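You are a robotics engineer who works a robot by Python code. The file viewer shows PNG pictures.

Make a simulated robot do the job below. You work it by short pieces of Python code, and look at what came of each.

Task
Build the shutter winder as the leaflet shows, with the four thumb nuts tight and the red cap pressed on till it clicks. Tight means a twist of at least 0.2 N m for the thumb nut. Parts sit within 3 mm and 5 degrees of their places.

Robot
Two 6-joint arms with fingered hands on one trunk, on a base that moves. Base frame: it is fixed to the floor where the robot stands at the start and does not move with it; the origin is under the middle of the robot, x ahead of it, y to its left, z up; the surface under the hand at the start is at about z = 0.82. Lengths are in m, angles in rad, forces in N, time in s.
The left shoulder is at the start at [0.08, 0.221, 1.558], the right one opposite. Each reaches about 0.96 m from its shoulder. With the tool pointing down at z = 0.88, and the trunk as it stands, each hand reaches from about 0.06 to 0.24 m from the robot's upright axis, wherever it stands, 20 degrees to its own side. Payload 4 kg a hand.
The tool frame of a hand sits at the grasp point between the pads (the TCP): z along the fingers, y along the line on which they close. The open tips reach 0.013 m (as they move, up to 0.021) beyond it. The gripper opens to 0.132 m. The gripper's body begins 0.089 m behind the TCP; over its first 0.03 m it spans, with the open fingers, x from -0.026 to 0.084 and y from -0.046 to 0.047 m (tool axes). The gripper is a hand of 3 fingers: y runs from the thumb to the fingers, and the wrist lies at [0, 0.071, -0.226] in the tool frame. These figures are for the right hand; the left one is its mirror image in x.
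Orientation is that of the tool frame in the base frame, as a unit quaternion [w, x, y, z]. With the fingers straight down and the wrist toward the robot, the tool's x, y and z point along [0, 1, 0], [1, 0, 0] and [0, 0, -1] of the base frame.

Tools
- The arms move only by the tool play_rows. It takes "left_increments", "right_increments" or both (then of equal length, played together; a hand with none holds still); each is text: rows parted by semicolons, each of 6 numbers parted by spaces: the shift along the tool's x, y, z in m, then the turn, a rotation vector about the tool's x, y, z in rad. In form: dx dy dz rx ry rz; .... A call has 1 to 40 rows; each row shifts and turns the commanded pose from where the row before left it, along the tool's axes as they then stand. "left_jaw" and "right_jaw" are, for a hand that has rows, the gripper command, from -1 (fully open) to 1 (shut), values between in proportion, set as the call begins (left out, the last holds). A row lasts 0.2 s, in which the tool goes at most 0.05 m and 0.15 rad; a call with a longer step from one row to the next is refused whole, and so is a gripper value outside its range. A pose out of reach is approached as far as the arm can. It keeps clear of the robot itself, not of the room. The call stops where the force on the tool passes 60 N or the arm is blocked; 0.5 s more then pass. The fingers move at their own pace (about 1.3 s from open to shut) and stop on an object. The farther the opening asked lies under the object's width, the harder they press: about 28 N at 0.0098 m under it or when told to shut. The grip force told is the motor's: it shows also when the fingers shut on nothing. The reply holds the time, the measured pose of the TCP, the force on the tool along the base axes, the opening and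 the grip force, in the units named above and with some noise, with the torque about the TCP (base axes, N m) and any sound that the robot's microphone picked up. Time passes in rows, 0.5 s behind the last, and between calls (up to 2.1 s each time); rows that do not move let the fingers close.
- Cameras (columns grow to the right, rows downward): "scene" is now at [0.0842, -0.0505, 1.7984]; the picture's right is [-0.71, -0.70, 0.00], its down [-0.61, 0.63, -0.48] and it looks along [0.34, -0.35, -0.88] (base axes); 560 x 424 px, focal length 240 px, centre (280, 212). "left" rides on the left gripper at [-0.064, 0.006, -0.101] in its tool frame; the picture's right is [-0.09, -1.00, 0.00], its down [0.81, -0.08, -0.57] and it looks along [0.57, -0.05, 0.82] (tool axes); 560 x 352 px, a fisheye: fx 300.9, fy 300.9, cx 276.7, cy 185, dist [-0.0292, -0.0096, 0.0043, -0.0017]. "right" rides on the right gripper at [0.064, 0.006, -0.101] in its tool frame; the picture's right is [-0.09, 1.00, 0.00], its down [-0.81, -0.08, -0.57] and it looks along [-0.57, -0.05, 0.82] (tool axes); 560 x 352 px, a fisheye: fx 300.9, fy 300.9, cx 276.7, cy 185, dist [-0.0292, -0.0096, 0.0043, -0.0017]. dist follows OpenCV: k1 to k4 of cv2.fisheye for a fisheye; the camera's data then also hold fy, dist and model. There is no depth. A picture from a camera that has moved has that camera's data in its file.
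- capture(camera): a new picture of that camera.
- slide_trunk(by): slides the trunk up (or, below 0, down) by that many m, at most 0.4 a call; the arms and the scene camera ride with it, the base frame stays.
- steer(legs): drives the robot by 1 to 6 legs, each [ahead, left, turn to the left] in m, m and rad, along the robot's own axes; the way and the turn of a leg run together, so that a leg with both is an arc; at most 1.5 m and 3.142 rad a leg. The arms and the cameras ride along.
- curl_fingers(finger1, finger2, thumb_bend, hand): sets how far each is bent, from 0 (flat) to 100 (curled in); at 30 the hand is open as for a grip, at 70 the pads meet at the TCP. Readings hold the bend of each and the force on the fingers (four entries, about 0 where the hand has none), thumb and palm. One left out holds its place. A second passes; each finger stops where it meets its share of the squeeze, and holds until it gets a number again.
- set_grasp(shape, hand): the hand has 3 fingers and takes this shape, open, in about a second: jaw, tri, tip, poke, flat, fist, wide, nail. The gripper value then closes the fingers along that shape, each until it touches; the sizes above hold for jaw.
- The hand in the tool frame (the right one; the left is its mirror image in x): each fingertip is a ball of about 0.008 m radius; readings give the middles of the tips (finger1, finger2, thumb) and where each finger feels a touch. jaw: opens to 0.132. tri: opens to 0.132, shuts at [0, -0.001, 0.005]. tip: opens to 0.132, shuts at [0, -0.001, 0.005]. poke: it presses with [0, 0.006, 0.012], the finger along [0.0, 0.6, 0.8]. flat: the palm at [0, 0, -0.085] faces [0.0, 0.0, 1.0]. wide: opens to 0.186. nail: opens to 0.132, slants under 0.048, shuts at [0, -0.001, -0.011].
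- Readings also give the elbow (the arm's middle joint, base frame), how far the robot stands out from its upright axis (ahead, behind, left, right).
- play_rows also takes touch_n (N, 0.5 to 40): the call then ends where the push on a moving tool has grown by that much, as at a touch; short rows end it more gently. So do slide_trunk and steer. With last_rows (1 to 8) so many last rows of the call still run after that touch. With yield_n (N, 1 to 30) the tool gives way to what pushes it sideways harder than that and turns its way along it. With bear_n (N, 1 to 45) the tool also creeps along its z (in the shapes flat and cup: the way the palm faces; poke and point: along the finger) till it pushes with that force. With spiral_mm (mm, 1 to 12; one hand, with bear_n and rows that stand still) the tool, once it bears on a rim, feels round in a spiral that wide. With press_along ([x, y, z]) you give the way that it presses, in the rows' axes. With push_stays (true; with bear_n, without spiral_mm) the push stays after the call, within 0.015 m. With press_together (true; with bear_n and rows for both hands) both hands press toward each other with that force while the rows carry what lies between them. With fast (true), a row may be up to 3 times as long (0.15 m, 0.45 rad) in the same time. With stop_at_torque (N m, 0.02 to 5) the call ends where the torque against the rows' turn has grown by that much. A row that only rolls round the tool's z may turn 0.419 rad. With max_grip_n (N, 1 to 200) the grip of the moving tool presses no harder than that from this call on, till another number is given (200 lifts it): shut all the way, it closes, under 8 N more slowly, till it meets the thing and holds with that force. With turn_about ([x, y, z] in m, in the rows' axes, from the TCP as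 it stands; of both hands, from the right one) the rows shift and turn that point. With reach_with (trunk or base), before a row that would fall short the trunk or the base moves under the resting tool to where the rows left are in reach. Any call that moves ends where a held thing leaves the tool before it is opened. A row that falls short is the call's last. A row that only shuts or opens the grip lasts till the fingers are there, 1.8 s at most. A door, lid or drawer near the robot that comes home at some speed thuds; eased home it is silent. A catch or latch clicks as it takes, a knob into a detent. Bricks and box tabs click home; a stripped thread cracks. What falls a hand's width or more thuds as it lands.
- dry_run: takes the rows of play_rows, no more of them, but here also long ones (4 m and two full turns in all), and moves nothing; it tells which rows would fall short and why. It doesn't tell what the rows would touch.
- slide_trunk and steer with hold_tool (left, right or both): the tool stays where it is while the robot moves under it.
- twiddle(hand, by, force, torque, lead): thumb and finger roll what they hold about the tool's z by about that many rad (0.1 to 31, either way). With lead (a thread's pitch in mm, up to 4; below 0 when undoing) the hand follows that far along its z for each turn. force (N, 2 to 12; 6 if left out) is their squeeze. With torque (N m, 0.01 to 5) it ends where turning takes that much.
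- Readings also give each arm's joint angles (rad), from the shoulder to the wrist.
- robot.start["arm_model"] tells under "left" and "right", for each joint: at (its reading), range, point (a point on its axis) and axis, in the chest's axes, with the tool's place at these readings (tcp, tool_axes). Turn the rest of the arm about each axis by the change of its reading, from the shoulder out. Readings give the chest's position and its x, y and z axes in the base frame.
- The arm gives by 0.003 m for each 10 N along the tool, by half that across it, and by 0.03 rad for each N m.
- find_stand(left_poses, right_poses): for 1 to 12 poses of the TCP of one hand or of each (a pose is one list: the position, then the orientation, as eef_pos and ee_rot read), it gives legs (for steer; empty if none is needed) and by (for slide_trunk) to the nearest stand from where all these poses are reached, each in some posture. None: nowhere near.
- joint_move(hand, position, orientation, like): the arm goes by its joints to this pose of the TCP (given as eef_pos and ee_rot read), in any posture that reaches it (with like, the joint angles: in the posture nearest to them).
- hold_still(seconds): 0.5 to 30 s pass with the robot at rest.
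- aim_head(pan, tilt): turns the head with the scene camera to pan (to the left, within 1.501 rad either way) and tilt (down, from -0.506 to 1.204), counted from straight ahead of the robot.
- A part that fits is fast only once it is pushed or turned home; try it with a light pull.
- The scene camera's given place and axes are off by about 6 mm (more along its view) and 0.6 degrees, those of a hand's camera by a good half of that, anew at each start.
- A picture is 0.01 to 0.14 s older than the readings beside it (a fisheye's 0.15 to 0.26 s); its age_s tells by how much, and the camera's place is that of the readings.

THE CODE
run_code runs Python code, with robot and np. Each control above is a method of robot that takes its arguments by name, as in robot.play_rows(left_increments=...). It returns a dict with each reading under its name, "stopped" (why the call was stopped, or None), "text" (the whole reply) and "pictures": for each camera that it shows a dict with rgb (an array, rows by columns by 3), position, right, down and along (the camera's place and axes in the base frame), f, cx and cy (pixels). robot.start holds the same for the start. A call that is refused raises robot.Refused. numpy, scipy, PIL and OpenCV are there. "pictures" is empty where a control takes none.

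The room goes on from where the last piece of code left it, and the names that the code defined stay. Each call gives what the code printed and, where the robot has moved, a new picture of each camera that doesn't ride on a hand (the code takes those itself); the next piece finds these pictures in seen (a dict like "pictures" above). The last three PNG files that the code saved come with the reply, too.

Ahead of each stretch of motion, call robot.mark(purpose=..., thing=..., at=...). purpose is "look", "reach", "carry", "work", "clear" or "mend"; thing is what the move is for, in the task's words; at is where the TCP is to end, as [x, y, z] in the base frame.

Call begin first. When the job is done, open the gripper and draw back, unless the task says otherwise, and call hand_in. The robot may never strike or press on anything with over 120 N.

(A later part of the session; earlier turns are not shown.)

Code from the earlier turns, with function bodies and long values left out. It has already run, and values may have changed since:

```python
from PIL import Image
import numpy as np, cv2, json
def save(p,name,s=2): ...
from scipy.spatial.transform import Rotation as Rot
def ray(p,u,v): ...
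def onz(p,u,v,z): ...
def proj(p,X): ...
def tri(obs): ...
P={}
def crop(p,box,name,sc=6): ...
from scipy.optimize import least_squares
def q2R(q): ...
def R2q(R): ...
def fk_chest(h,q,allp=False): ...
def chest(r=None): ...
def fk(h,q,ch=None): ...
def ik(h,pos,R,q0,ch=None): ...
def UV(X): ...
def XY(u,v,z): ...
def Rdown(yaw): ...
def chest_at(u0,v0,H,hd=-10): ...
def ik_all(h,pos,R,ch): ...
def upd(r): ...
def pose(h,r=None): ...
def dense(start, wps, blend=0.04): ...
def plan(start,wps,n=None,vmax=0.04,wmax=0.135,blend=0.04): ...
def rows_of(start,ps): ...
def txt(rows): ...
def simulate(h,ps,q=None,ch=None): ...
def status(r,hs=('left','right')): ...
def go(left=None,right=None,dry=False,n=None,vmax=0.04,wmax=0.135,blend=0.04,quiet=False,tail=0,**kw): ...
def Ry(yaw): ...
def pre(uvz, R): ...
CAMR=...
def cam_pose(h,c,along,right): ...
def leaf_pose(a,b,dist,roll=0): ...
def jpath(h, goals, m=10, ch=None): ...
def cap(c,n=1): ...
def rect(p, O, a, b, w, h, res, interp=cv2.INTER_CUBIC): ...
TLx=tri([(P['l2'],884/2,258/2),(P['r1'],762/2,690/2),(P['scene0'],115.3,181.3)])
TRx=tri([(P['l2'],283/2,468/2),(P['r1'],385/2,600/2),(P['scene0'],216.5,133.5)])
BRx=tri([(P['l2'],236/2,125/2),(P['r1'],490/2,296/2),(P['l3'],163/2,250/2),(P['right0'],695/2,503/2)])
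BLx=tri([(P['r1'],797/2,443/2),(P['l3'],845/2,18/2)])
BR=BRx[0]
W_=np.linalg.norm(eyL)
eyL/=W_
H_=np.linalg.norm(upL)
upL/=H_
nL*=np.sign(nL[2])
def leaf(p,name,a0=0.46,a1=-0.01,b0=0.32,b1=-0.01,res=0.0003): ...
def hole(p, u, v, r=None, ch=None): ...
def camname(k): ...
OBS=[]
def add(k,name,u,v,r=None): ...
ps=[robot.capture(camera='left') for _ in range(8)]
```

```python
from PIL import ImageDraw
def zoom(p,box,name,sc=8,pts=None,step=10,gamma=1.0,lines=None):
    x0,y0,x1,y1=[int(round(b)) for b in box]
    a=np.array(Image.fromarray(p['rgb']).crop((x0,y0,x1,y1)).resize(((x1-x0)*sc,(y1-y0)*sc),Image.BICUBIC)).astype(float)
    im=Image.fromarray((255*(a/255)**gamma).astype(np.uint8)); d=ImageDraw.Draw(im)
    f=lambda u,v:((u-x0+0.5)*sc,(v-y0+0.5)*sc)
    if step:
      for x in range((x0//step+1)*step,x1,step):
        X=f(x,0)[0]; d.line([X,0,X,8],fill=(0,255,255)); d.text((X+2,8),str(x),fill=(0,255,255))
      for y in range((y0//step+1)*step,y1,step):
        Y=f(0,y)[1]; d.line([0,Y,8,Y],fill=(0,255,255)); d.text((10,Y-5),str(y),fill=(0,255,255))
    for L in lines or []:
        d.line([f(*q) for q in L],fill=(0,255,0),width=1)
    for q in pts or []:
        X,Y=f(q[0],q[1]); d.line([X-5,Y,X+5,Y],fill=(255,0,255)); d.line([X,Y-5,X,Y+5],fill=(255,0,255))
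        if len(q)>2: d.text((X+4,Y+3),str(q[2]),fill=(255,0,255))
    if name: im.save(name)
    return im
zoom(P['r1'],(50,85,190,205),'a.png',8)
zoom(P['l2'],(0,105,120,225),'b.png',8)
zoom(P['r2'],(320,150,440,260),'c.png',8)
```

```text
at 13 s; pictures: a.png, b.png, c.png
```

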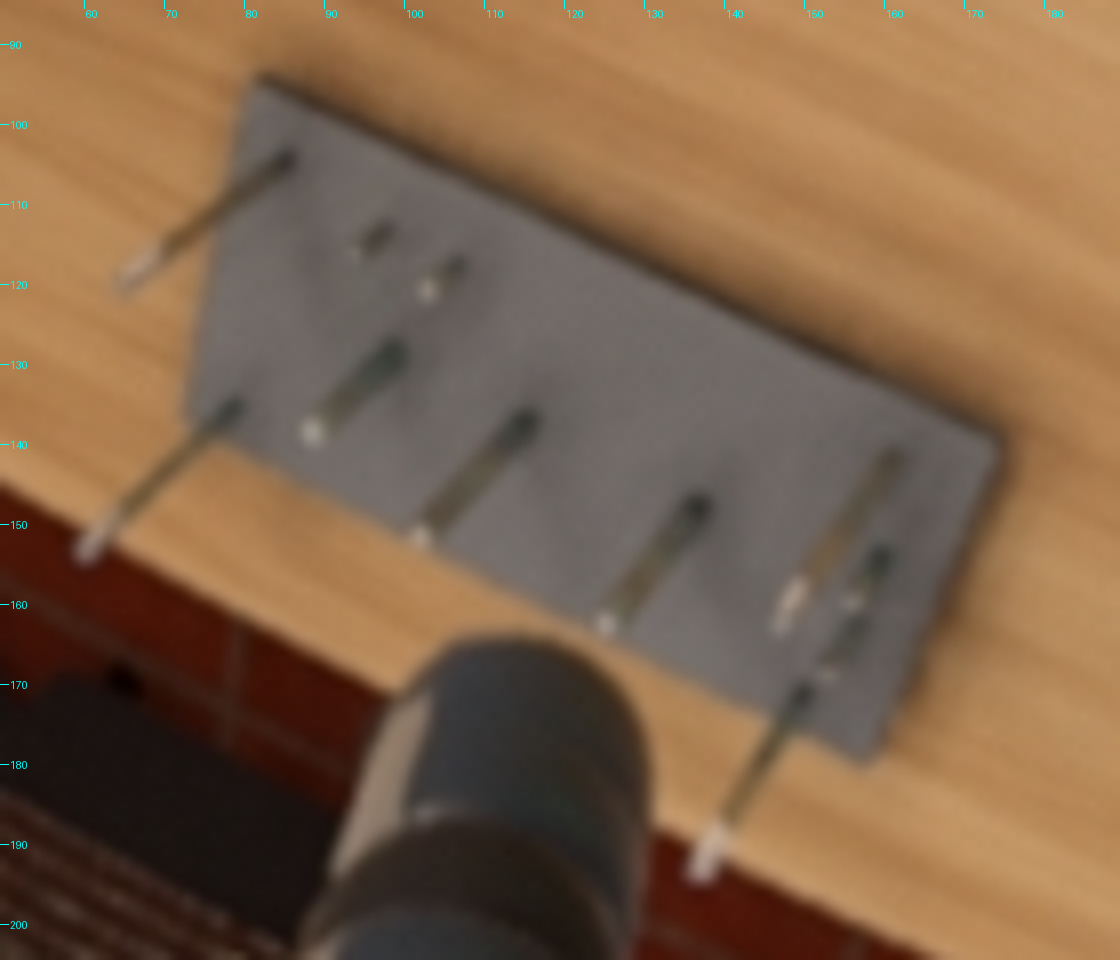

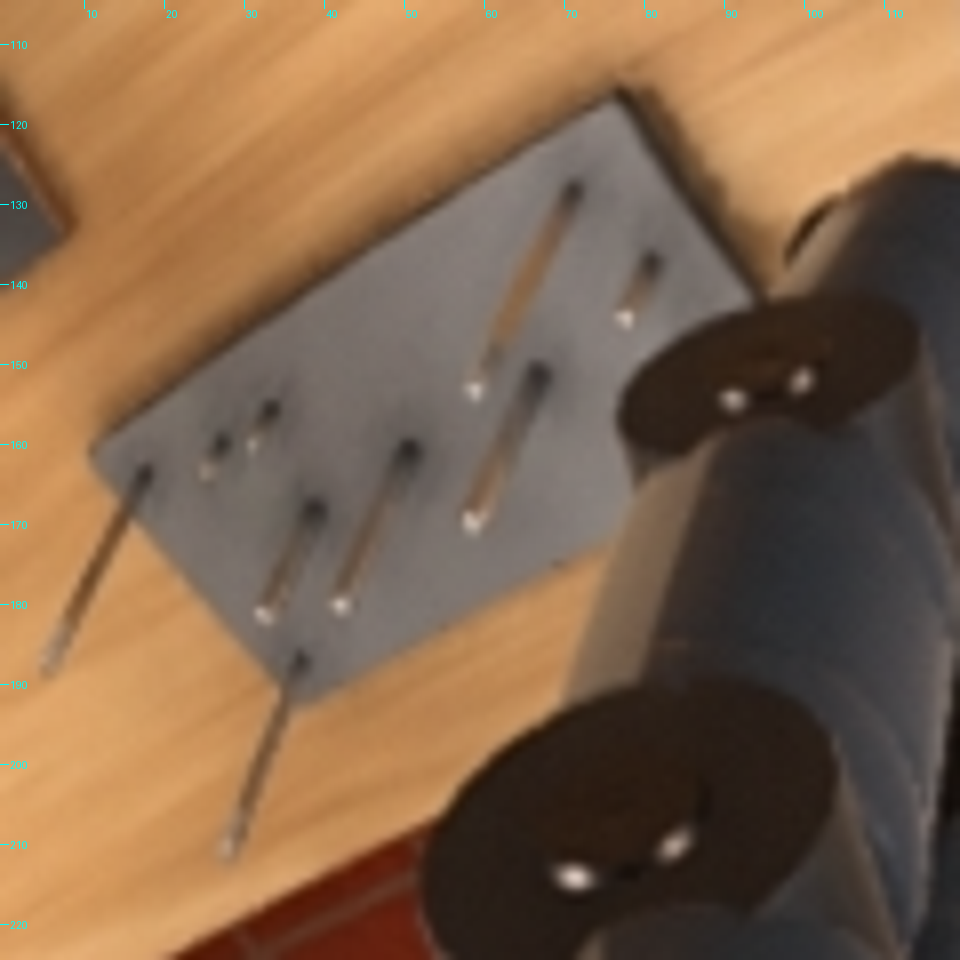

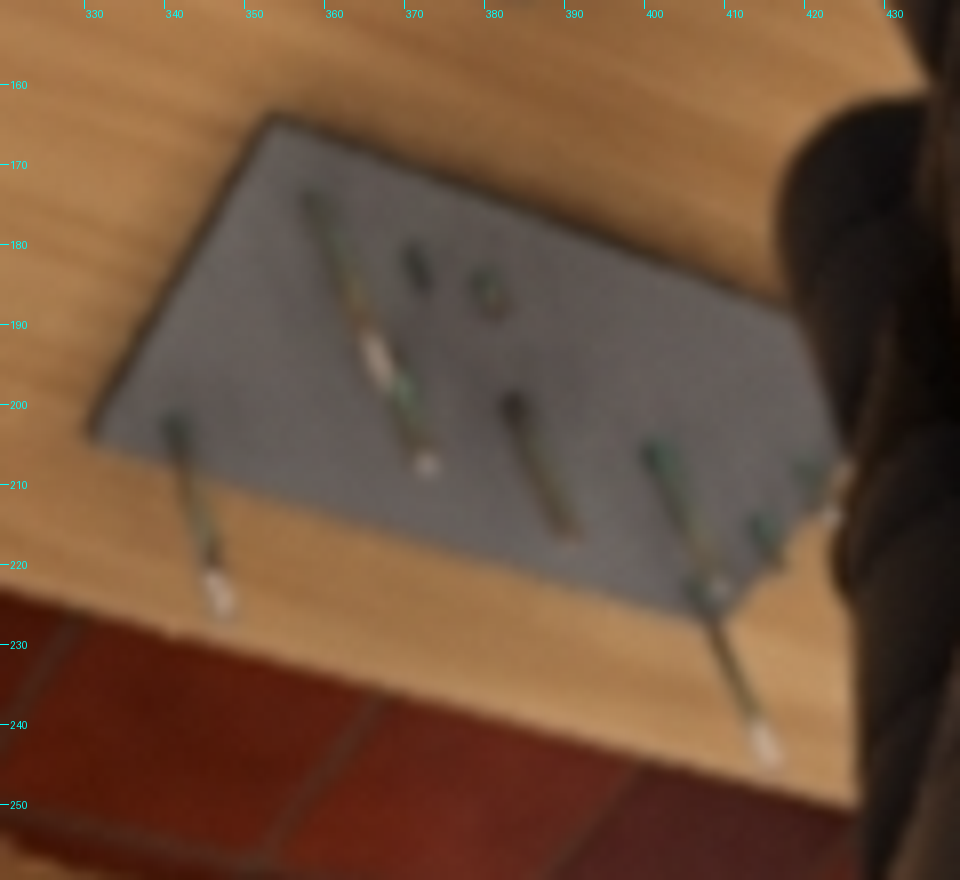

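```python
def addz(k,org,sc,d):
    for nme,(X,Y) in d.items(): add(k,nme,org[0]+X/sc-0.5,org[1]+Y/sc-0.5)
addz('r1',(50,85),8,dict(cNR=(256,82),cFR=(182,418),cNL=(1002,447),cFL=(868,768),sNR_b=(287,160),sNR_t=(125,285),sFR_b=(234,408),sFR_t=(84,553),sNL_b=(893,458),sNL_t=(782,625),sFL_b=(804,694),sFL_t=(700,874),qR_b=(383,233),qR_t=(357,252),qL_b=(455,267),qL_t=(428,291),pR_b=(394,355),pR_t=(312,432),pM_b=(524,423),pM_t=(418,538),pL_b=(697,507),pL_t=(606,624),gN_b=(880,557),gN_t=(853,600),gF_b=(855,628),gF_t=(826,673)))
addz('l2',(0,105),8,dict(cNR=(88,455),cFR=(300,708),cNL=(615,97),sNR_b=(145,475),sNR_t=(48,668),sFR_b=(300,662),sFR_t=(227,850),sNL_b=(573,190),sNL_t=(474,390),qR_b=(222,444),qR_t=(207,472),qL_b=(270,410),qL_t=(252,443),pR_b=(314,511),pR_t=(264,615),pM_b=(409,452),pM_t=(341,605),pL_b=(538,376),pL_t=(472,522),gN_b=(651,264),gN_t=(625,318)))
addz('r2',(320,150),8,dict(cNR=(276,125),cFR=(92,438),cFL=(718,628),sNR_b=(312,203),sNR_t=(384,383),sFR_b=(174,425),sFR_t=(224,612),sFL_b=(697,588),sFL_t=(770,760),pR_t=(427,464),pM_b=(513,405),pM_t=(568,538),pL_b=(655,455),pL_t=(719,590),gF_b=(765,525)))
CAL={'left':np.zeros(6),'right':np.zeros(6),'scene':np.zeros(6)}   # camera-frame shift, rotvec
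def cal(p,c,x=None):
    x=CAL[c] if x is None else x
    Rc=np.stack([p['right'],p['down'],p['along']],1); U_,_,Vt=np.linalg.svd(Rc); Rc=U_@Vt
    q=dict(p); q['position']=np.array(p['position'])+Rc@x[:3]; R=Rc@Rot.from_rotvec(x[3:]).as_matrix()
    q['right'],q['down'],q['along']=R.T; return q
def C(k): return cal(P[k],camname(k))
OLD=('left0','right0','l1','r1')
PT={}
def bundle(obs=None,verbose=True,wts=None,fixcal=False):
    obs=obs or OBS
    names=sorted(set(o[1] for o in obs)); cnt={n_:sum(o[1]==n_ for o in obs) for n_ in names}
    names=[n_ for n_ in names if cnt[n_]>1 or (n_[-2:] in('_b','_t') and sum(cnt.get(n_[:-2]+s_,0) for s_ in ('_b','_t'))>2)]
    obs=[o for o in obs if o[1] in names]; ix={n_:i for i,n_ in enumerate(names)}
    X0=[]
    for n_ in names:
        ob=[(C(k),u,v) for k,m,u,v in obs if m==n_]
        X0.append(PT[n_] if n_ in PT else (tri(ob)[0] if len(ob)>1 else onz(*ob[0],0.85)))
    keys=sorted(set(o[0] for o in obs)); kx={k:i for i,k in enumerate(keys)}
    by={k:(np.array([ix[o[1]] for o in obs if o[0]==k]),np.array([o[2:] for o in obs if o[0]==k])) for k in keys}
    nk=len(keys)
    def f(x,full=False):
        cl={'left':x[:6],'right':x[6:12]}; odo=x[12:15]; pe=x[15:15+6*nk].reshape(-1,6); X=x[15+6*nk:].reshape(-1,3); res=[]; out={}
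        for k in keys:
            p=cal(P[k],camname(k),cl[camname(k)]+pe[kx[k]]); XX=X[by[k][0]]
            if k in OLD: XX=Rot.from_euler('z',odo[2]).apply(XX)+[odo[0],odo[1],0]
            e=proj(p,XX)-by[k][1]; out[k]=e; res.append(e.ravel()/(wts or {}).get(k,0.5))
        for c in ('left','right'):
            res+= [(cl[c]-CAL[c])/1e-6] if fixcal else [cl[c][:3]/0.003,cl[c][3:]/0.005]
        res+=[odo/[0.003,0.003,0.003],(pe/np.array([0.0002]*3+[0.0008]*3)).ravel()]
        zb=[X[ix[n_]][2] for n_ in names if n_.endswith('_b') or n_ in('cNR','cFR','cNL','cFL')]
        if zb: res.append((np.array(zb)-np.mean(zb))/0.0004)
        for n_ in names:
            if n_.endswith('_t') and n_[:-2]+'_b' in ix: res.append((X[ix[n_]]-X[ix[n_[:-2]+'_b']])[:2]/0.0002)
        for grp in (('n1','n2','n3','n4'),('w1','w2'),('green1','green2'),('cA','cB','cC','cD'),('pawlA','pawlB'),('sNR_t','sFR_t','sNL_t','sFL_t'),('qR_t','qL_t'),('gN_t','gF_t'),('k1','k2','k3','k4')):
            z=np.array([X[ix[n_]][2] for n_ in grp if n_ in ix])
            if len(z)>1: res.append((z-z.mean())/0.0002)
        return out if full else np.concatenate(res)
    x0=np.r_[CAL['left'],CAL['right'],np.zeros(3+6*nk),np.array(X0).ravel()]
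    s_=least_squares(f,x0,loss='soft_l1',f_scale=2.0,x_scale=0.001,max_nfev=30)
    x=s_.x; CAL['left']=x[:6].copy();CAL['right']=x[6:12].copy(); X=x[15+6*nk:].reshape(-1,3)
    for n_ in names: PT[n_]=X[ix[n_]].copy()
    cov=np.linalg.pinv(s_.jac.T@s_.jac); sd=np.sqrt(np.diag(cov))
    if verbose:
        print('cal',np.round(x[:12]*1000,1),'\nsd ',np.round(sd[:12]*1000,1),'odo',np.round(x[12:15]*1000,1))
        print({k:round(float(np.sqrt((e**2).mean())),2) for k,e in f(x,True).items()})
        if verbose>0.5:
            for n_ in names: print(n_,UV(PT[n_]),np.round(sd[15+6*nk:].reshape(-1,3)[ix[n_]]*1000,1))
    return f(x,True)
_=bundle()
```

```text
cal [  1.2  -1.2  -2.2  -0.2 -10.   -2.6   1.8  -1.9  -0.4   1.1   4.4   1.4] 
sd  [1.2 1.5 2.  3.1 2.5 2.3 0.9 1.5 1.9 2.1 1.8 2. ] odo [-2.1  1.9  0.1]
{'l1': 0.5, 'l2': 0.26, 'l3': 0.08, 'left0': 0.14, 'r1': 0.25, 'r2': 0.36, 'r3': 0.12, 'right0': 0.08}
blue [ 0.6395 -0.0951  0.8582] [1.1 1.1 2.9]
bush [ 0.6676 -0.1503  0.8609] [1.  0.8 2.7]
cA [ 0.5436 -0.7424  0.8376] [1.1 1.8 4.4]
cB [ 0.5495 -0.6638  0.8376] [1.2 2.5 4.4]
cFL [ 0.8852 -0.416   0.8324] [1.5 1.3 2.7]
cFR [ 0.8794 -0.6481  0.8323] [1.3 1.2 2.7]
cNL [ 0.7745 -0.4119  0.8324] [1.2 1.  2.7]
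cNR [ 0.7702 -0.6449  0.8322] [1.1 1.3 2.7]
gF_b [ 0.8429 -0.4313  0.8326] [1.3 1.1 2.7]
gF_t [ 0.8429 -0.4313  0.8554] [1.3 1.1 2.8]
gN_b [ 0.8188 -0.4317  0.8325] [1.1 1.  2.7]
gN_t [ 0.8188 -0.4317  0.8554] [1.1 1.  2.8]
green1 [ 0.6381 -0.0163  0.8489] [1.2 1.1 2.6]
green2 [ 0.4382 -0.0348  0.849 ] [1.4 1.5 2.6]
n1 [ 0.5463 -0.8917  0.8507] [1.  0.8 5.3]
n2 [ 0.6025 -0.8848  0.8507] [1.5 0.8 5.3]
n3 [ 0.5395 -0.805   0.8507] [1.  1.5 5.3]
n4 [ 0.595  -0.7751  0.8507] [1.6 1.7 5.3]
pL_b [ 0.8297 -0.4834  0.8325] [1.  0.9 2.6]
pL_t [ 0.8296 -0.4834  0.8918] [1.  0.9 2.7]
pM_b [ 0.8288 -0.538   0.8325] [1.  0.9 2.6]
pM_t [ 0.8288 -0.5381  0.8926] [1.  0.9 2.7]
pR_b [ 0.8272 -0.5814  0.8325] [1.1 1.  2.7]
pR_t [ 0.8272 -0.5814  0.8769] [1.1 1.  2.7]
qL_b [ 0.7943 -0.5696  0.8324] [1.1 1.1 2.7]
qL_t [ 0.7943 -0.5696  0.8463] [1.1 1.1 2.8]
qR_b [ 0.7936 -0.593   0.8325] [1.1 1.2 2.7]
qR_t [ 0.7936 -0.593   0.8463] [1.1 1.2 2.8]
sFL_b [ 0.8713 -0.4388  0.8325] [1.3 1.  2.7]
sFL_t [ 0.8713 -0.4389  0.9109] [1.3 1.  2.6]
sFR_b [ 0.8665 -0.6296  0.8326] [1.1 0.9 2.7]
sFR_t [ 0.8665 -0.6296  0.9109] [1.1 0.9 2.6]
sNL_b [ 0.7909 -0.4379  0.8324] [1.  0.9 2.7]
sNL_t [ 0.791  -0.4379  0.911 ] [1.  0.9 2.6]
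sNR_b [ 0.787  -0.6275  0.8325] [1.  0.9 2.6]
sNR_t [ 0.787  -0.6275  0.9109] [1.  0.9 2.6]
w1 [0.6443 0.069  0.8404] [1.3 1.2 2.7]
w2 [ 0.5517 -0.0017  0.8404] [1.2 1.2 2.7]
white [0.4842 0.0964 0.8807] [1.4 1.5 2.5]
at 13 s; pictures: none, as the robot has not moved
```

```python
def reach(h,uvz,yaws,dz=0):
    c,Rc=chest(); o=[]
    for yaw in yaws:
        z=ik_all(h,XY(*uvz),Ry(yaw),(c+[0,0,dz],Rc))
        o.append('%d:'%yaw+(' -- ' if z is None else '%.2f(el%.2f j7 %.1f)'%(z[0],z[1][3],z[1][6])))
    return ' '.join(o)
for dz in (0,-0.04):
  for n_,zz in [('bush',0.86),('w1',0.84),('w2',0.84),('green1',0.85),('green2',0.85),('blue',0.86),('white',0.88),('pL_b',0.845),('pM_b',0.866),('pR_b',0.845),('pR_b',0.97),('gF_b',0.855),('qR_b',0.85)]:
    uv=UV(PT[n_]); print(dz,n_,reach('left',(uv[0],uv[1],zz),(-90,-110,-130,-150,-170,-190),dz))
```

```text
0 bush -90:0.15(el1.77 j7 -1.8) -110:0.34(el1.85 j7 -2.1) -130:0.52(el1.91 j7 -2.4) -150:0.25(el1.96 j7 -2.8) -170: --  -190:0.24(el1.96 j7 2.8)
0 w1 -90:0.49(el1.62 j7 -2.1) -110:0.53(el1.69 j7 -2.5) -130:0.16(el1.73 j7 -2.8) -150: --  -170:0.36(el1.71 j7 2.6) -190:0.58(el1.66 j7 2.3)
0 w2 -90:0.41(el1.98 j7 -2.1) -110:0.53(el2.04 j7 -2.5) -130:0.17(el2.07 j7 -2.8) -150: --  -170:0.35(el2.06 j7 2.6) -190:0.51(el2.02 j7 2.3)
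0 green1 -90:0.35(el1.78 j7 -2.1) -110:0.53(el1.85 j7 -2.4) -130:0.30(el1.89 j7 -2.7) -150: --  -170:0.19(el1.90 j7 2.8) -190:0.55(el1.87 j7 2.5)
0 green2 -90:0.27(el2.30 j7 -2.2) -110:0.23(el2.33 j7 -2.5) -130:0.05(el2.35 j7 -3.0) -150:0.13(el2.35 j7 2.9) -170:0.23(el2.33 j7 2.5) -190:0.28(el2.29 j7 2.1)
0 blue -90:0.21(el1.85 j7 -1.9) -110:0.41(el1.92 j7 -2.2) -130:0.46(el1.98 j7 -2.5) -150:0.10(el2.01 j7 -2.9) -170:0.01(el2.02 j7 3.0) -190:0.38(el1.99 j7 2.6)
0 white -90:0.46(el2.07 j7 -2.5) -110:0.20(el2.11 j7 -2.8) -130: --  -150:0.25(el2.11 j7 2.7) -170:0.44(el2.07 j7 2.4) -190:0.26(el2.01 j7 2.1)
0 pL_b -90: --  -110: --  -130:0.59(el0.70 j7 -1.7) -150:0.74(el0.90 j7 -2.0) -170:0.59(el1.02 j7 -2.4) -190:0.16(el1.09 j7 -2.8)
0 pM_b -90: --  -110: --  -130:0.36(el0.40 j7 -1.6) -150:0.71(el0.74 j7 -1.9) -170:0.67(el0.91 j7 -2.3) -190:0.26(el1.00 j7 -2.7)
0 pR_b -90: --  -110: --  -130: --  -150: --  -170:0.57(el0.61 j7 -2.2) -190:0.37(el0.76 j7 -2.6)
0 pR_b -90: --  -110: --  -130:0.42(el0.55 j7 -1.7) -150:0.53(el0.83 j7 -2.0) -170:0.63(el0.99 j7 -2.4) -190:0.26(el1.08 j7 -2.7)
0 gF_b -90: --  -110:0.44(el0.60 j7 -1.5) -130:0.58(el0.85 j7 -1.8) -150:0.73(el1.01 j7 -2.2) -170:0.47(el1.11 j7 -2.5) -190:0.05(el1.16 j7 -3.0)
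0 qR_b -90: --  -110: --  -130: --  -150:0.59(el0.62 j7 -1.8) -170:0.80(el0.83 j7 -2.2) -190:0.39(el0.95 j7 -2.6)
-0.04 bush -90:0.06(el1.84 j7 -1.9) -110:0.25(el1.92 j7 -2.2) -130:0.42(el1.99 j7 -2.5) -150:0.22(el2.03 j7 -2.8) -170: --  -190:0.21(el2.04 j7 2.8)
-0.04 w1 -90:0.40(el1.70 j7 -2.2) -110:0.48(el1.77 j7 -2.5) -130:0.13(el1.81 j7 -2.9) -150: --  -170:0.32(el1.79 j7 2.7) -190:0.48(el1.74 j7 2.3)
-0.04 w2 -90:0.31(el2.07 j7 -2.2) -110:0.44(el2.13 j7 -2.5) -130:0.15(el2.16 j7 -2.9) -150: --  -170:0.31(el2.15 j7 2.7) -190:0.41(el2.11 j7 2.4)
-0.04 green1 -90:0.26(el1.85 j7 -2.1) -110:0.43(el1.92 j7 -2.4) -130:0.27(el1.97 j7 -2.7) -150: --  -170:0.17(el1.98 j7 2.8) -190:0.48(el1.95 j7 2.5)
-0.04 green2 -90:0.18(el2.39 j7 -2.3) -110:0.14(el2.43 j7 -2.6) -130:0.03(el2.45 j7 -3.0) -150:0.11(el2.45 j7 2.9) -170:0.14(el2.43 j7 2.5) -190:0.18(el2.38 j7 2.2)
-0.04 blue -90:0.13(el1.92 j7 -2.0) -110:0.31(el2.00 j7 -2.3) -130:0.41(el2.06 j7 -2.6) -150:0.08(el2.09 j7 -2.9) -170:0.00(el2.09 j7 3.0) -190:0.34(el2.07 j7 2.7)
-0.04 white -90:0.36(el2.15 j7 -2.5) -110:0.17(el2.19 j7 -2.8) -130: --  -150:0.22(el2.18 j7 2.8) -170:0.33(el2.14 j7 2.5) -190:0.17(el2.08 j7 2.2)
-0.04 pL_b -90: --  -110:0.36(el0.59 j7 -1.4) -130:0.49(el0.85 j7 -1.8) -150:0.64(el1.02 j7 -2.1) -170:0.53(el1.13 j7 -2.5) -190:0.14(el1.19 j7 -2.9)
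-0.04 pM_b -90: --  -110: --  -130:0.49(el0.64 j7 -1.7) -150:0.63(el0.87 j7 -2.0) -170:0.62(el1.01 j7 -2.4) -190:0.22(el1.10 j7 -2.8)
-0.04 pR_b -90: --  -110: --  -130: --  -150:0.51(el0.54 j7 -1.9) -170:0.74(el0.78 j7 -2.3) -190:0.33(el0.90 j7 -2.7)
-0.04 pR_b -90: --  -110: --  -130:0.33(el0.66 j7 -1.7) -150:0.46(el0.89 j7 -2.1) -170:0.58(el1.04 j7 -2.4) -190:0.24(el1.13 j7 -2.8)
-0.04 gF_b -90:0.24(el0.46 j7 -1.2) -110:0.33(el0.77 j7 -1.5) -130:0.48(el0.97 j7 -1.9) -150:0.64(el1.11 j7 -2.2) -170:0.43(el1.21 j7 -2.6) -190:0.03(el1.25 j7 -3.0)
-0.04 qR_b -90: --  -110: --  -130:0.46(el0.49 j7 -1.5) -150:0.62(el0.79 j7 -1.9) -170:0.74(el0.96 j7 -2.3) -190:0.35(el1.06 j7 -2.7)
at 13 s; pictures: none, as the robot has not moved
```

```python
def jaw(gap): return float(np.clip(1-gap/0.066,-1,1))
def mark(purpose,thing,at): robot.mark(purpose=purpose,thing=thing,at=[float(round(x,4)) for x in at])
b=PT['bush']
mark('reach','long brass bush',b)
r=upd(robot.set_grasp(shape='tip',hand='left')); print(r['left_fingertips'],r['left_bend'])
tgt=b+[0,0,0.055]
r=go(left=[(b+[0,0,0.10],Ry(-122)),(tgt,Ry(-122))],left_jaw=jaw(0.04))
print(UV(tgt),r['left_fingertips'],r['left_bend'])
P['l4']=cap('left',3); save(P['l4'],'left.png')
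print(proj(C('l4'),b))
```

```text
[[-0.0124, 0.0742, 0.0053], [0.0122, 0.0743, 0.0053], [0.0003, -0.0757, 0.0043]] [30.0, 30.0, 30.0]
t 16.5 stopped None
left uvz [ 0.6667 -0.1505  0.915 ] yaw -121.8 tilt [-0.    -0.002] F [1.1, 0.1, -0.4] T [0.01, -0.02, 0.01] gap 0.04 gf 0.2
[ 0.6676 -0.1503  0.9159] [[-0.0114, 0.0281, 0.0053], [0.0117, 0.0278, 0.0051], [0.0, -0.0284, 0.004]] [58.0, 58.0, 58.0]
[[277.3797 123.4946]]
at 17 s; pictures: scene, left.png
```

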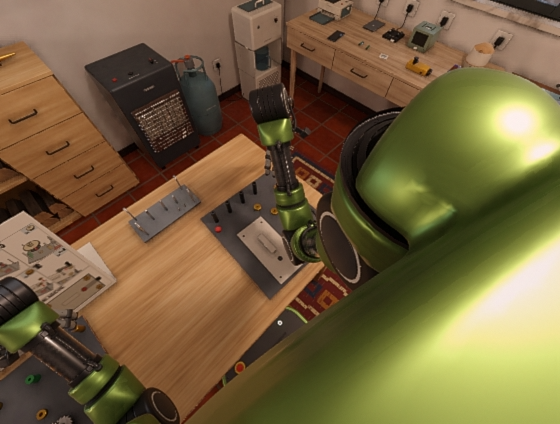

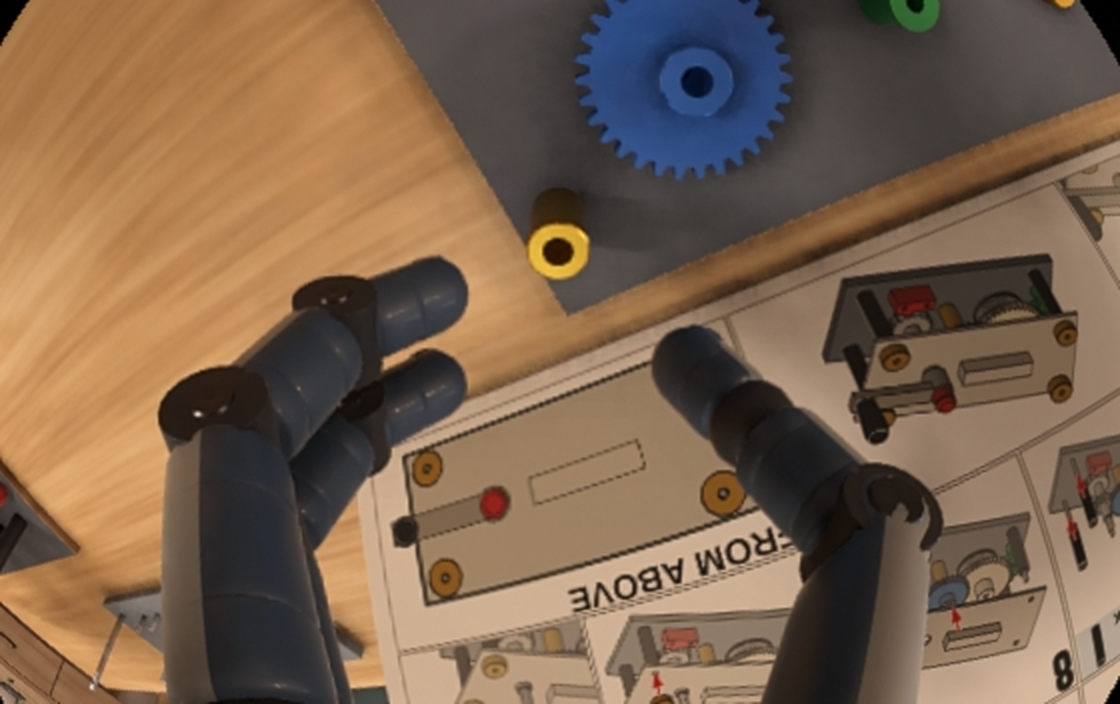

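```python
POSE={'l4':pose('left')}
add('l4','bush',278.6,125,11); add('l4','blue',347.5,40.5,11); add('l4','green1',457,5.5)
OBS[:]=[o for o in OBS if not(o[0]=='l4' and o[1]=='green1')]
_=bundle(verbose=0.1); print(UV(PT['bush']),UV(PT['blue']))
def toolplane(k,u,v,axis,val,h=None):
    T,R=POSE[k]; p=C(k); o=R.T@(p['position']-T); d=R.T@ray(p,u,v); return o+d*(val-o[axis])/d[axis]
for nme,(u,v),x in [('tip1',(432,291),-0.0117),('j3',(335,296),-0.021),('j2',(215,404),-0.022),('tip2',(434,381),0.0117),('thumbtip',(690,362),0),('tj3',(752,412),-0.004),('tj2',(890,510),-0.011),('tprox',(850,700),-0.008),('fprox',(215,700),-0.021)]:
    print(nme,toolplane('l4',u/2-.5,v/2-.5,0,x))
T,R=POSE['l4']; print(proj(C('l4'),[T+R@np.array(t) for t in r['left_fingertips']])*2+1)
p=C('l4'); z=PT['bush'][2]
print('bush dia',np.linalg.norm(onz(p,528/2-.5,125,z)-onz(p,589/2-.5,125,z)),'hole',np.linalg.norm(onz(p,543/2-.5,125,z)-onz(p,574/2-.5,125,z)))
zoom(P['l4'],(250,80,310,150),'a.png',12,gamma=0.6)
```

```text
cal [ 0.5 -2.4 -1.7 -1.8 -9.  -3.1  2.2 -2.3  0.9  0.9  3.6  1.7] 
sd  [1.  1.2 1.6 2.9 2.3 1.9 0.9 1.3 1.6 2.1 1.7 1.8] odo [-2.3  2.4 -0.1]
{'l1': 0.51, 'l2': 0.26, 'l3': 0.33, 'l4': 0.11, 'left0': 0.14, 'r1': 0.25, 'r2': 0.36, 'r3': 0.12, 'right0': 0.09}
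[ 0.6678 -0.1504  0.8609] [ 0.64   -0.096   0.8574]
tip1 [-0.0117  0.0249  0.0021]
j3 [-0.021   0.0373 -0.0187]
j2 [-0.022   0.0441 -0.0492]
tip2 [0.0117 0.0254 0.0041]
thumbtip [ 0.     -0.0287  0.002 ]
tj3 [-0.004  -0.0361 -0.0188]
tj2 [-0.011  -0.0493 -0.0495]
tprox [-0.008  -0.0342 -0.0774]
fprox [-0.021   0.0292 -0.0857]
[[419.513  283.9476]
 [423.9232 377.5805]
 [686.9357 356.6603]]
bush dia 0.017058150622250627 hole 0.008663527126764234
at 17 s; pictures: a.png
```

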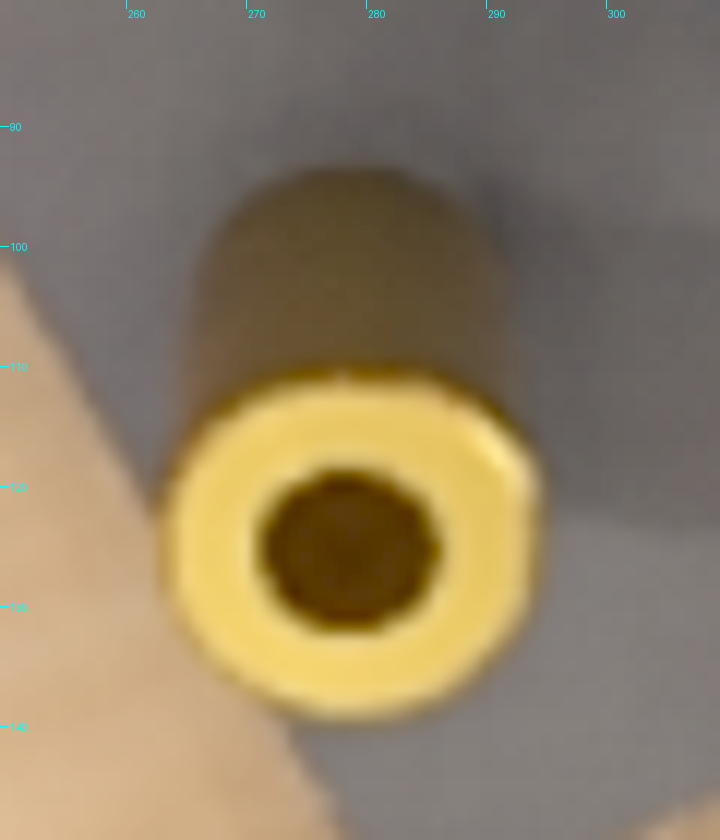

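```python
def shut(h,g=None,force=None,n=1,**kw):
    a={h+'_increments':txt([np.zeros(6)]*n),h+'_jaw':1.0 if g is None else jaw(g)}
    if force: a['max_grip_n']=force
    r=upd(robot.play_rows(**a,**kw)); status(r,(h,)); print(r[h+'_fingertips'],r[h+'_finger forces']); return r
def shot(k,n=3):
    h=camname(k); P[k]=cap(h,n); POSE[k]=pose(h); return P[k]
b=PT['bush']; R=Ry(-122); tgt=b+[0,0,-0.003]-R[:,1]*0.0025
r=go(left=[(tgt,R)]); print(UV(tgt))
shot('l5'); print(add('l5','bush',*proj(C('l5'),b)[0],15),proj(C('l5'),b))
save(P['l5'],'a.png')
```

```text
t 17.5 stopped None
left uvz [ 0.6704 -0.1483  0.8573] yaw -122.2 tilt [0.    0.002] F [0.4, 0.3, 0.9] T [0.01, -0.03, -0.01] gap 0.04 gf 0.1
[ 0.6691 -0.1483  0.8579]
(271.7370073206738, 176.45122655594125) [[272.4548 178.4636]]
at 18 s; pictures: scene, a.png
```

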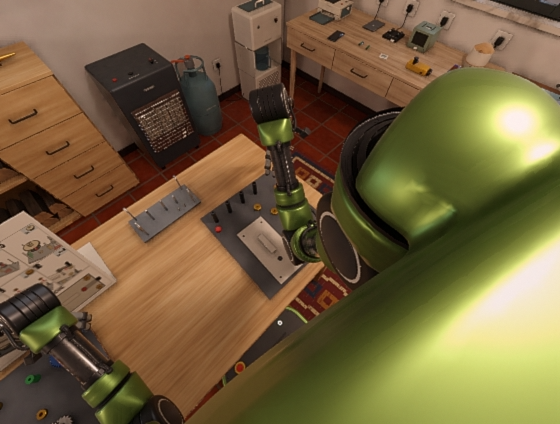

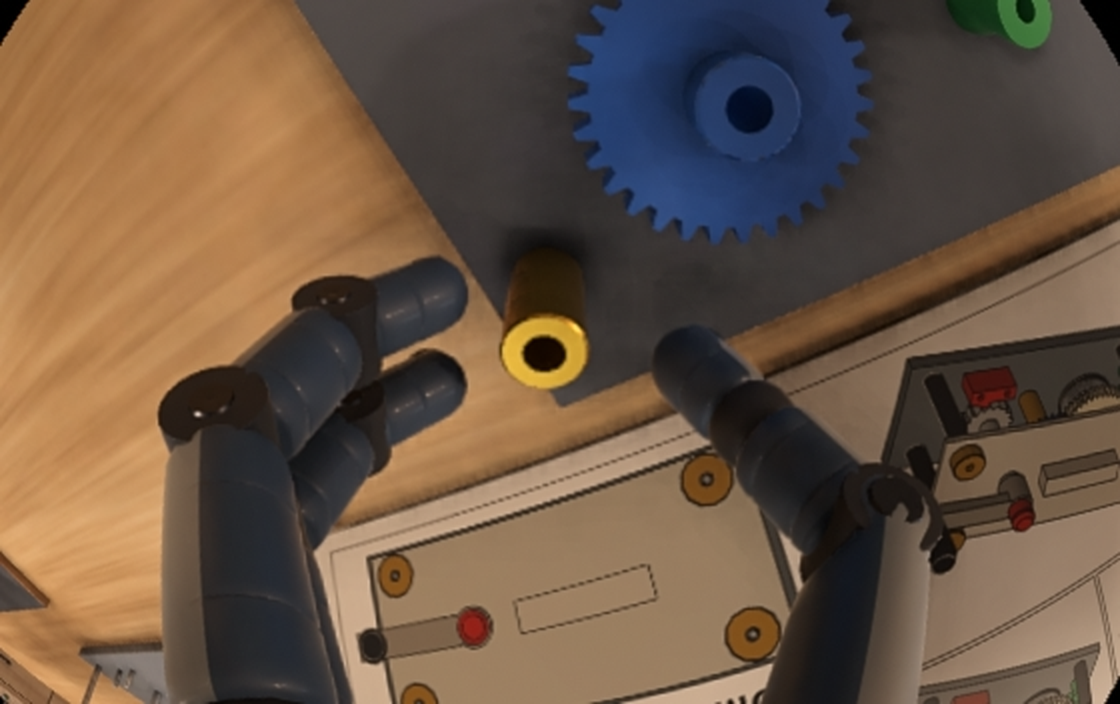

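```python
add('l5','blue',374.3,54,15)
_=bundle(verbose=0.1); print(UV(PT['bush']),UV(PT['blue']))
for k in ('l4','l5'):
    T,R=POSE[k]; p=P[k]; M=R.T@np.stack([p['right'],p['down'],p['along']],1)
    print(R.T@(p['position']-T),Rot.from_matrix(M@CAMR['left'].T).as_rotvec())
r=shut('left',force=10)
shot('l6'); save(P['l6'],'a.png'); print(hole(P['l6'],272,176,15))
```

```text
cal [ 0.6 -2.3 -1.6 -0.9 -9.2 -3.1  2.1 -2.6  1.2  1.1  3.7  1.6] 
sd  [0.9 1.2 1.6 2.6 2.2 1.8 0.9 1.3 1.6 2.1 1.7 1.8] odo [-2.4  2.2  0.1]
{'l1': 0.51, 'l2': 0.25, 'l3': 0.31, 'l4': 0.25, 'l5': 0.14, 'left0': 0.16, 'r1': 0.25, 'r2': 0.36, 'r3': 0.12, 'right0': 0.1}
[ 0.6679 -0.1505  0.8596] [ 0.6401 -0.0958  0.8563]
[-0.0643  0.0053 -0.1005] [0.0008 0.0024 0.0002]
[-0.0645  0.0069 -0.1018] [ 0.0006  0.0032 -0.0002]
t 19.6 stopped None
left uvz [ 0.6703 -0.1483  0.8574] yaw -122.3 tilt [0.001 0.004] F [-0.6, 0.2, 0.3] T [-0.01, 0.03, -0.02] gap 0.0087 gf 7.3
[[-0.0121, 0.0111, 0.0053], [0.012, 0.0088, 0.0047], [0.0007, -0.0135, 0.0037]] [3.6, 1.7, 0.0, 0.0, 4.8, 0.0]
(276.93858962145106, 183.53812246762854)
at 20 s; pictures: scene, a.png
```

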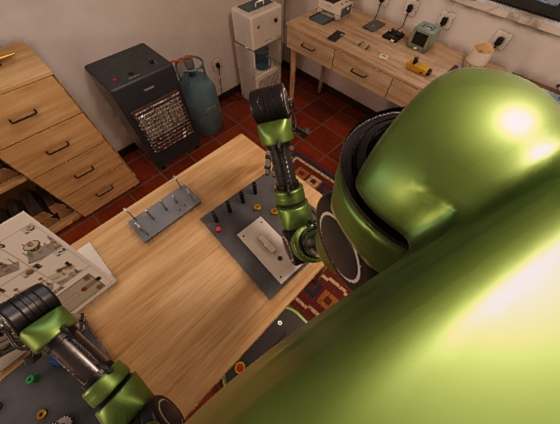

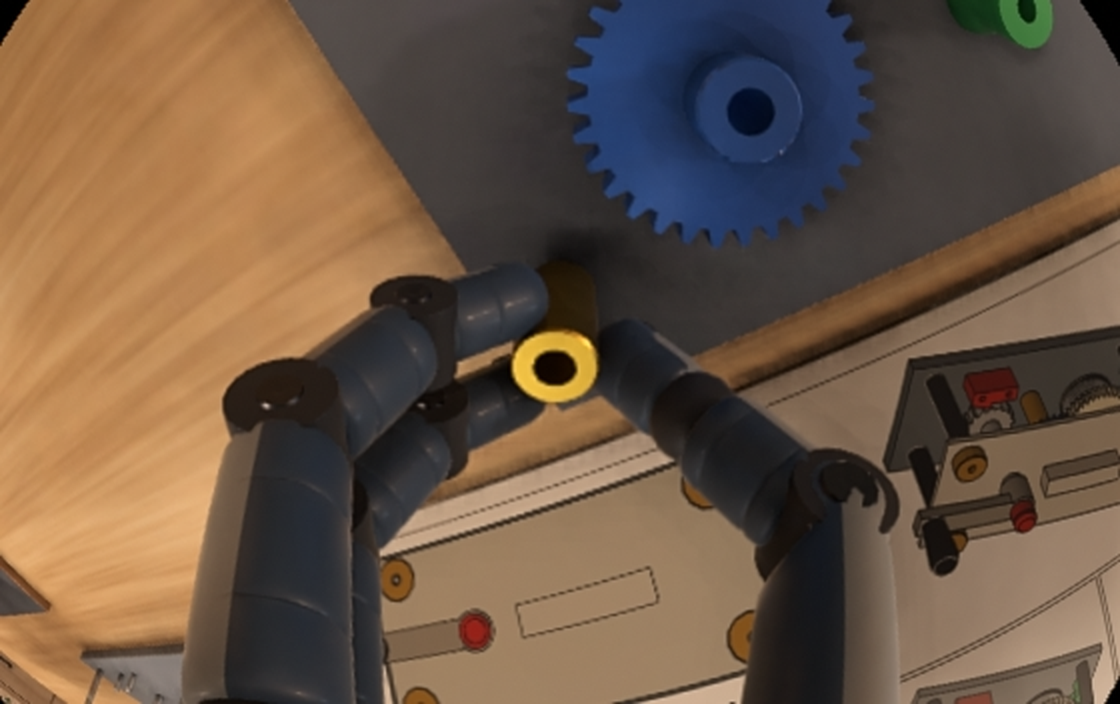

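```python
def carry_pts(h,dest,Rd,zc=0.965,vias=()):
    p,R=pose(h)
    w=[(np.array([p[0],p[1],zc]),R)]
    rv=Rot.from_matrix(R.T@Rd).as_rotvec()
    ptsv=[XY(a,b_,zc) for a,b_ in vias]
    allp=[w[0][0]]+ptsv+[np.array([dest[0],dest[1],zc])]
    L=np.cumsum([np.linalg.norm(allp[i+1]-allp[i]) for i in range(len(allp)-1)])
    for q,l_ in zip(allp[1:],L): w.append((q,R@Rot.from_rotvec(rv*l_/L[-1]).as_matrix()))
    if abs(dest[2]-zc)>0.012: w.append((np.array(dest),Rd))
    else: w[-1]=(np.array(dest),Rd)
    return w
dest=PT['pM_t']+[0,0,0.068]
mark('carry','long brass bush',PT['pM_b']+[0,0,0.031])
w=carry_pts('left',dest,Ry(-165),0.96,[(0.70,-0.33)])
print(simulate('left',plan(pose('left'),w,blend=0.07)))
r=go(left=w,blend=0.07); print(UV(dest),r['left_finger forces'])
shot('l7'); save(P['l7'],'a.png')
zoom(P['l7'],(150,20,420,230),'b.png',5,pts=[(*proj(C('l7'),PT[n_])[0],n_) for n_ in PT if n_[-2:] in('_b','_t')])
```

```text
maxerr 0.0000 minmargin 0.21(end 0.62) elbow zmin 0.982 qend [-0.55  0.79  0.    1.09 -0.51 -1.39 -2.36]
t 23.2 stopped None
left uvz [ 0.8284 -0.5369  0.9615] yaw -164.5 tilt [-0.006  0.002] F [0.5, 0.0, 0.4] T [0.02, 0.03, 0.06] gap 0.0075 gf 9.8
[ 0.8292 -0.5383  0.9592] [6.2, 3.3, 0.0, 0.1, 8.7, 0.0]
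at 23 s; pictures: scene, a.png, b.png
```

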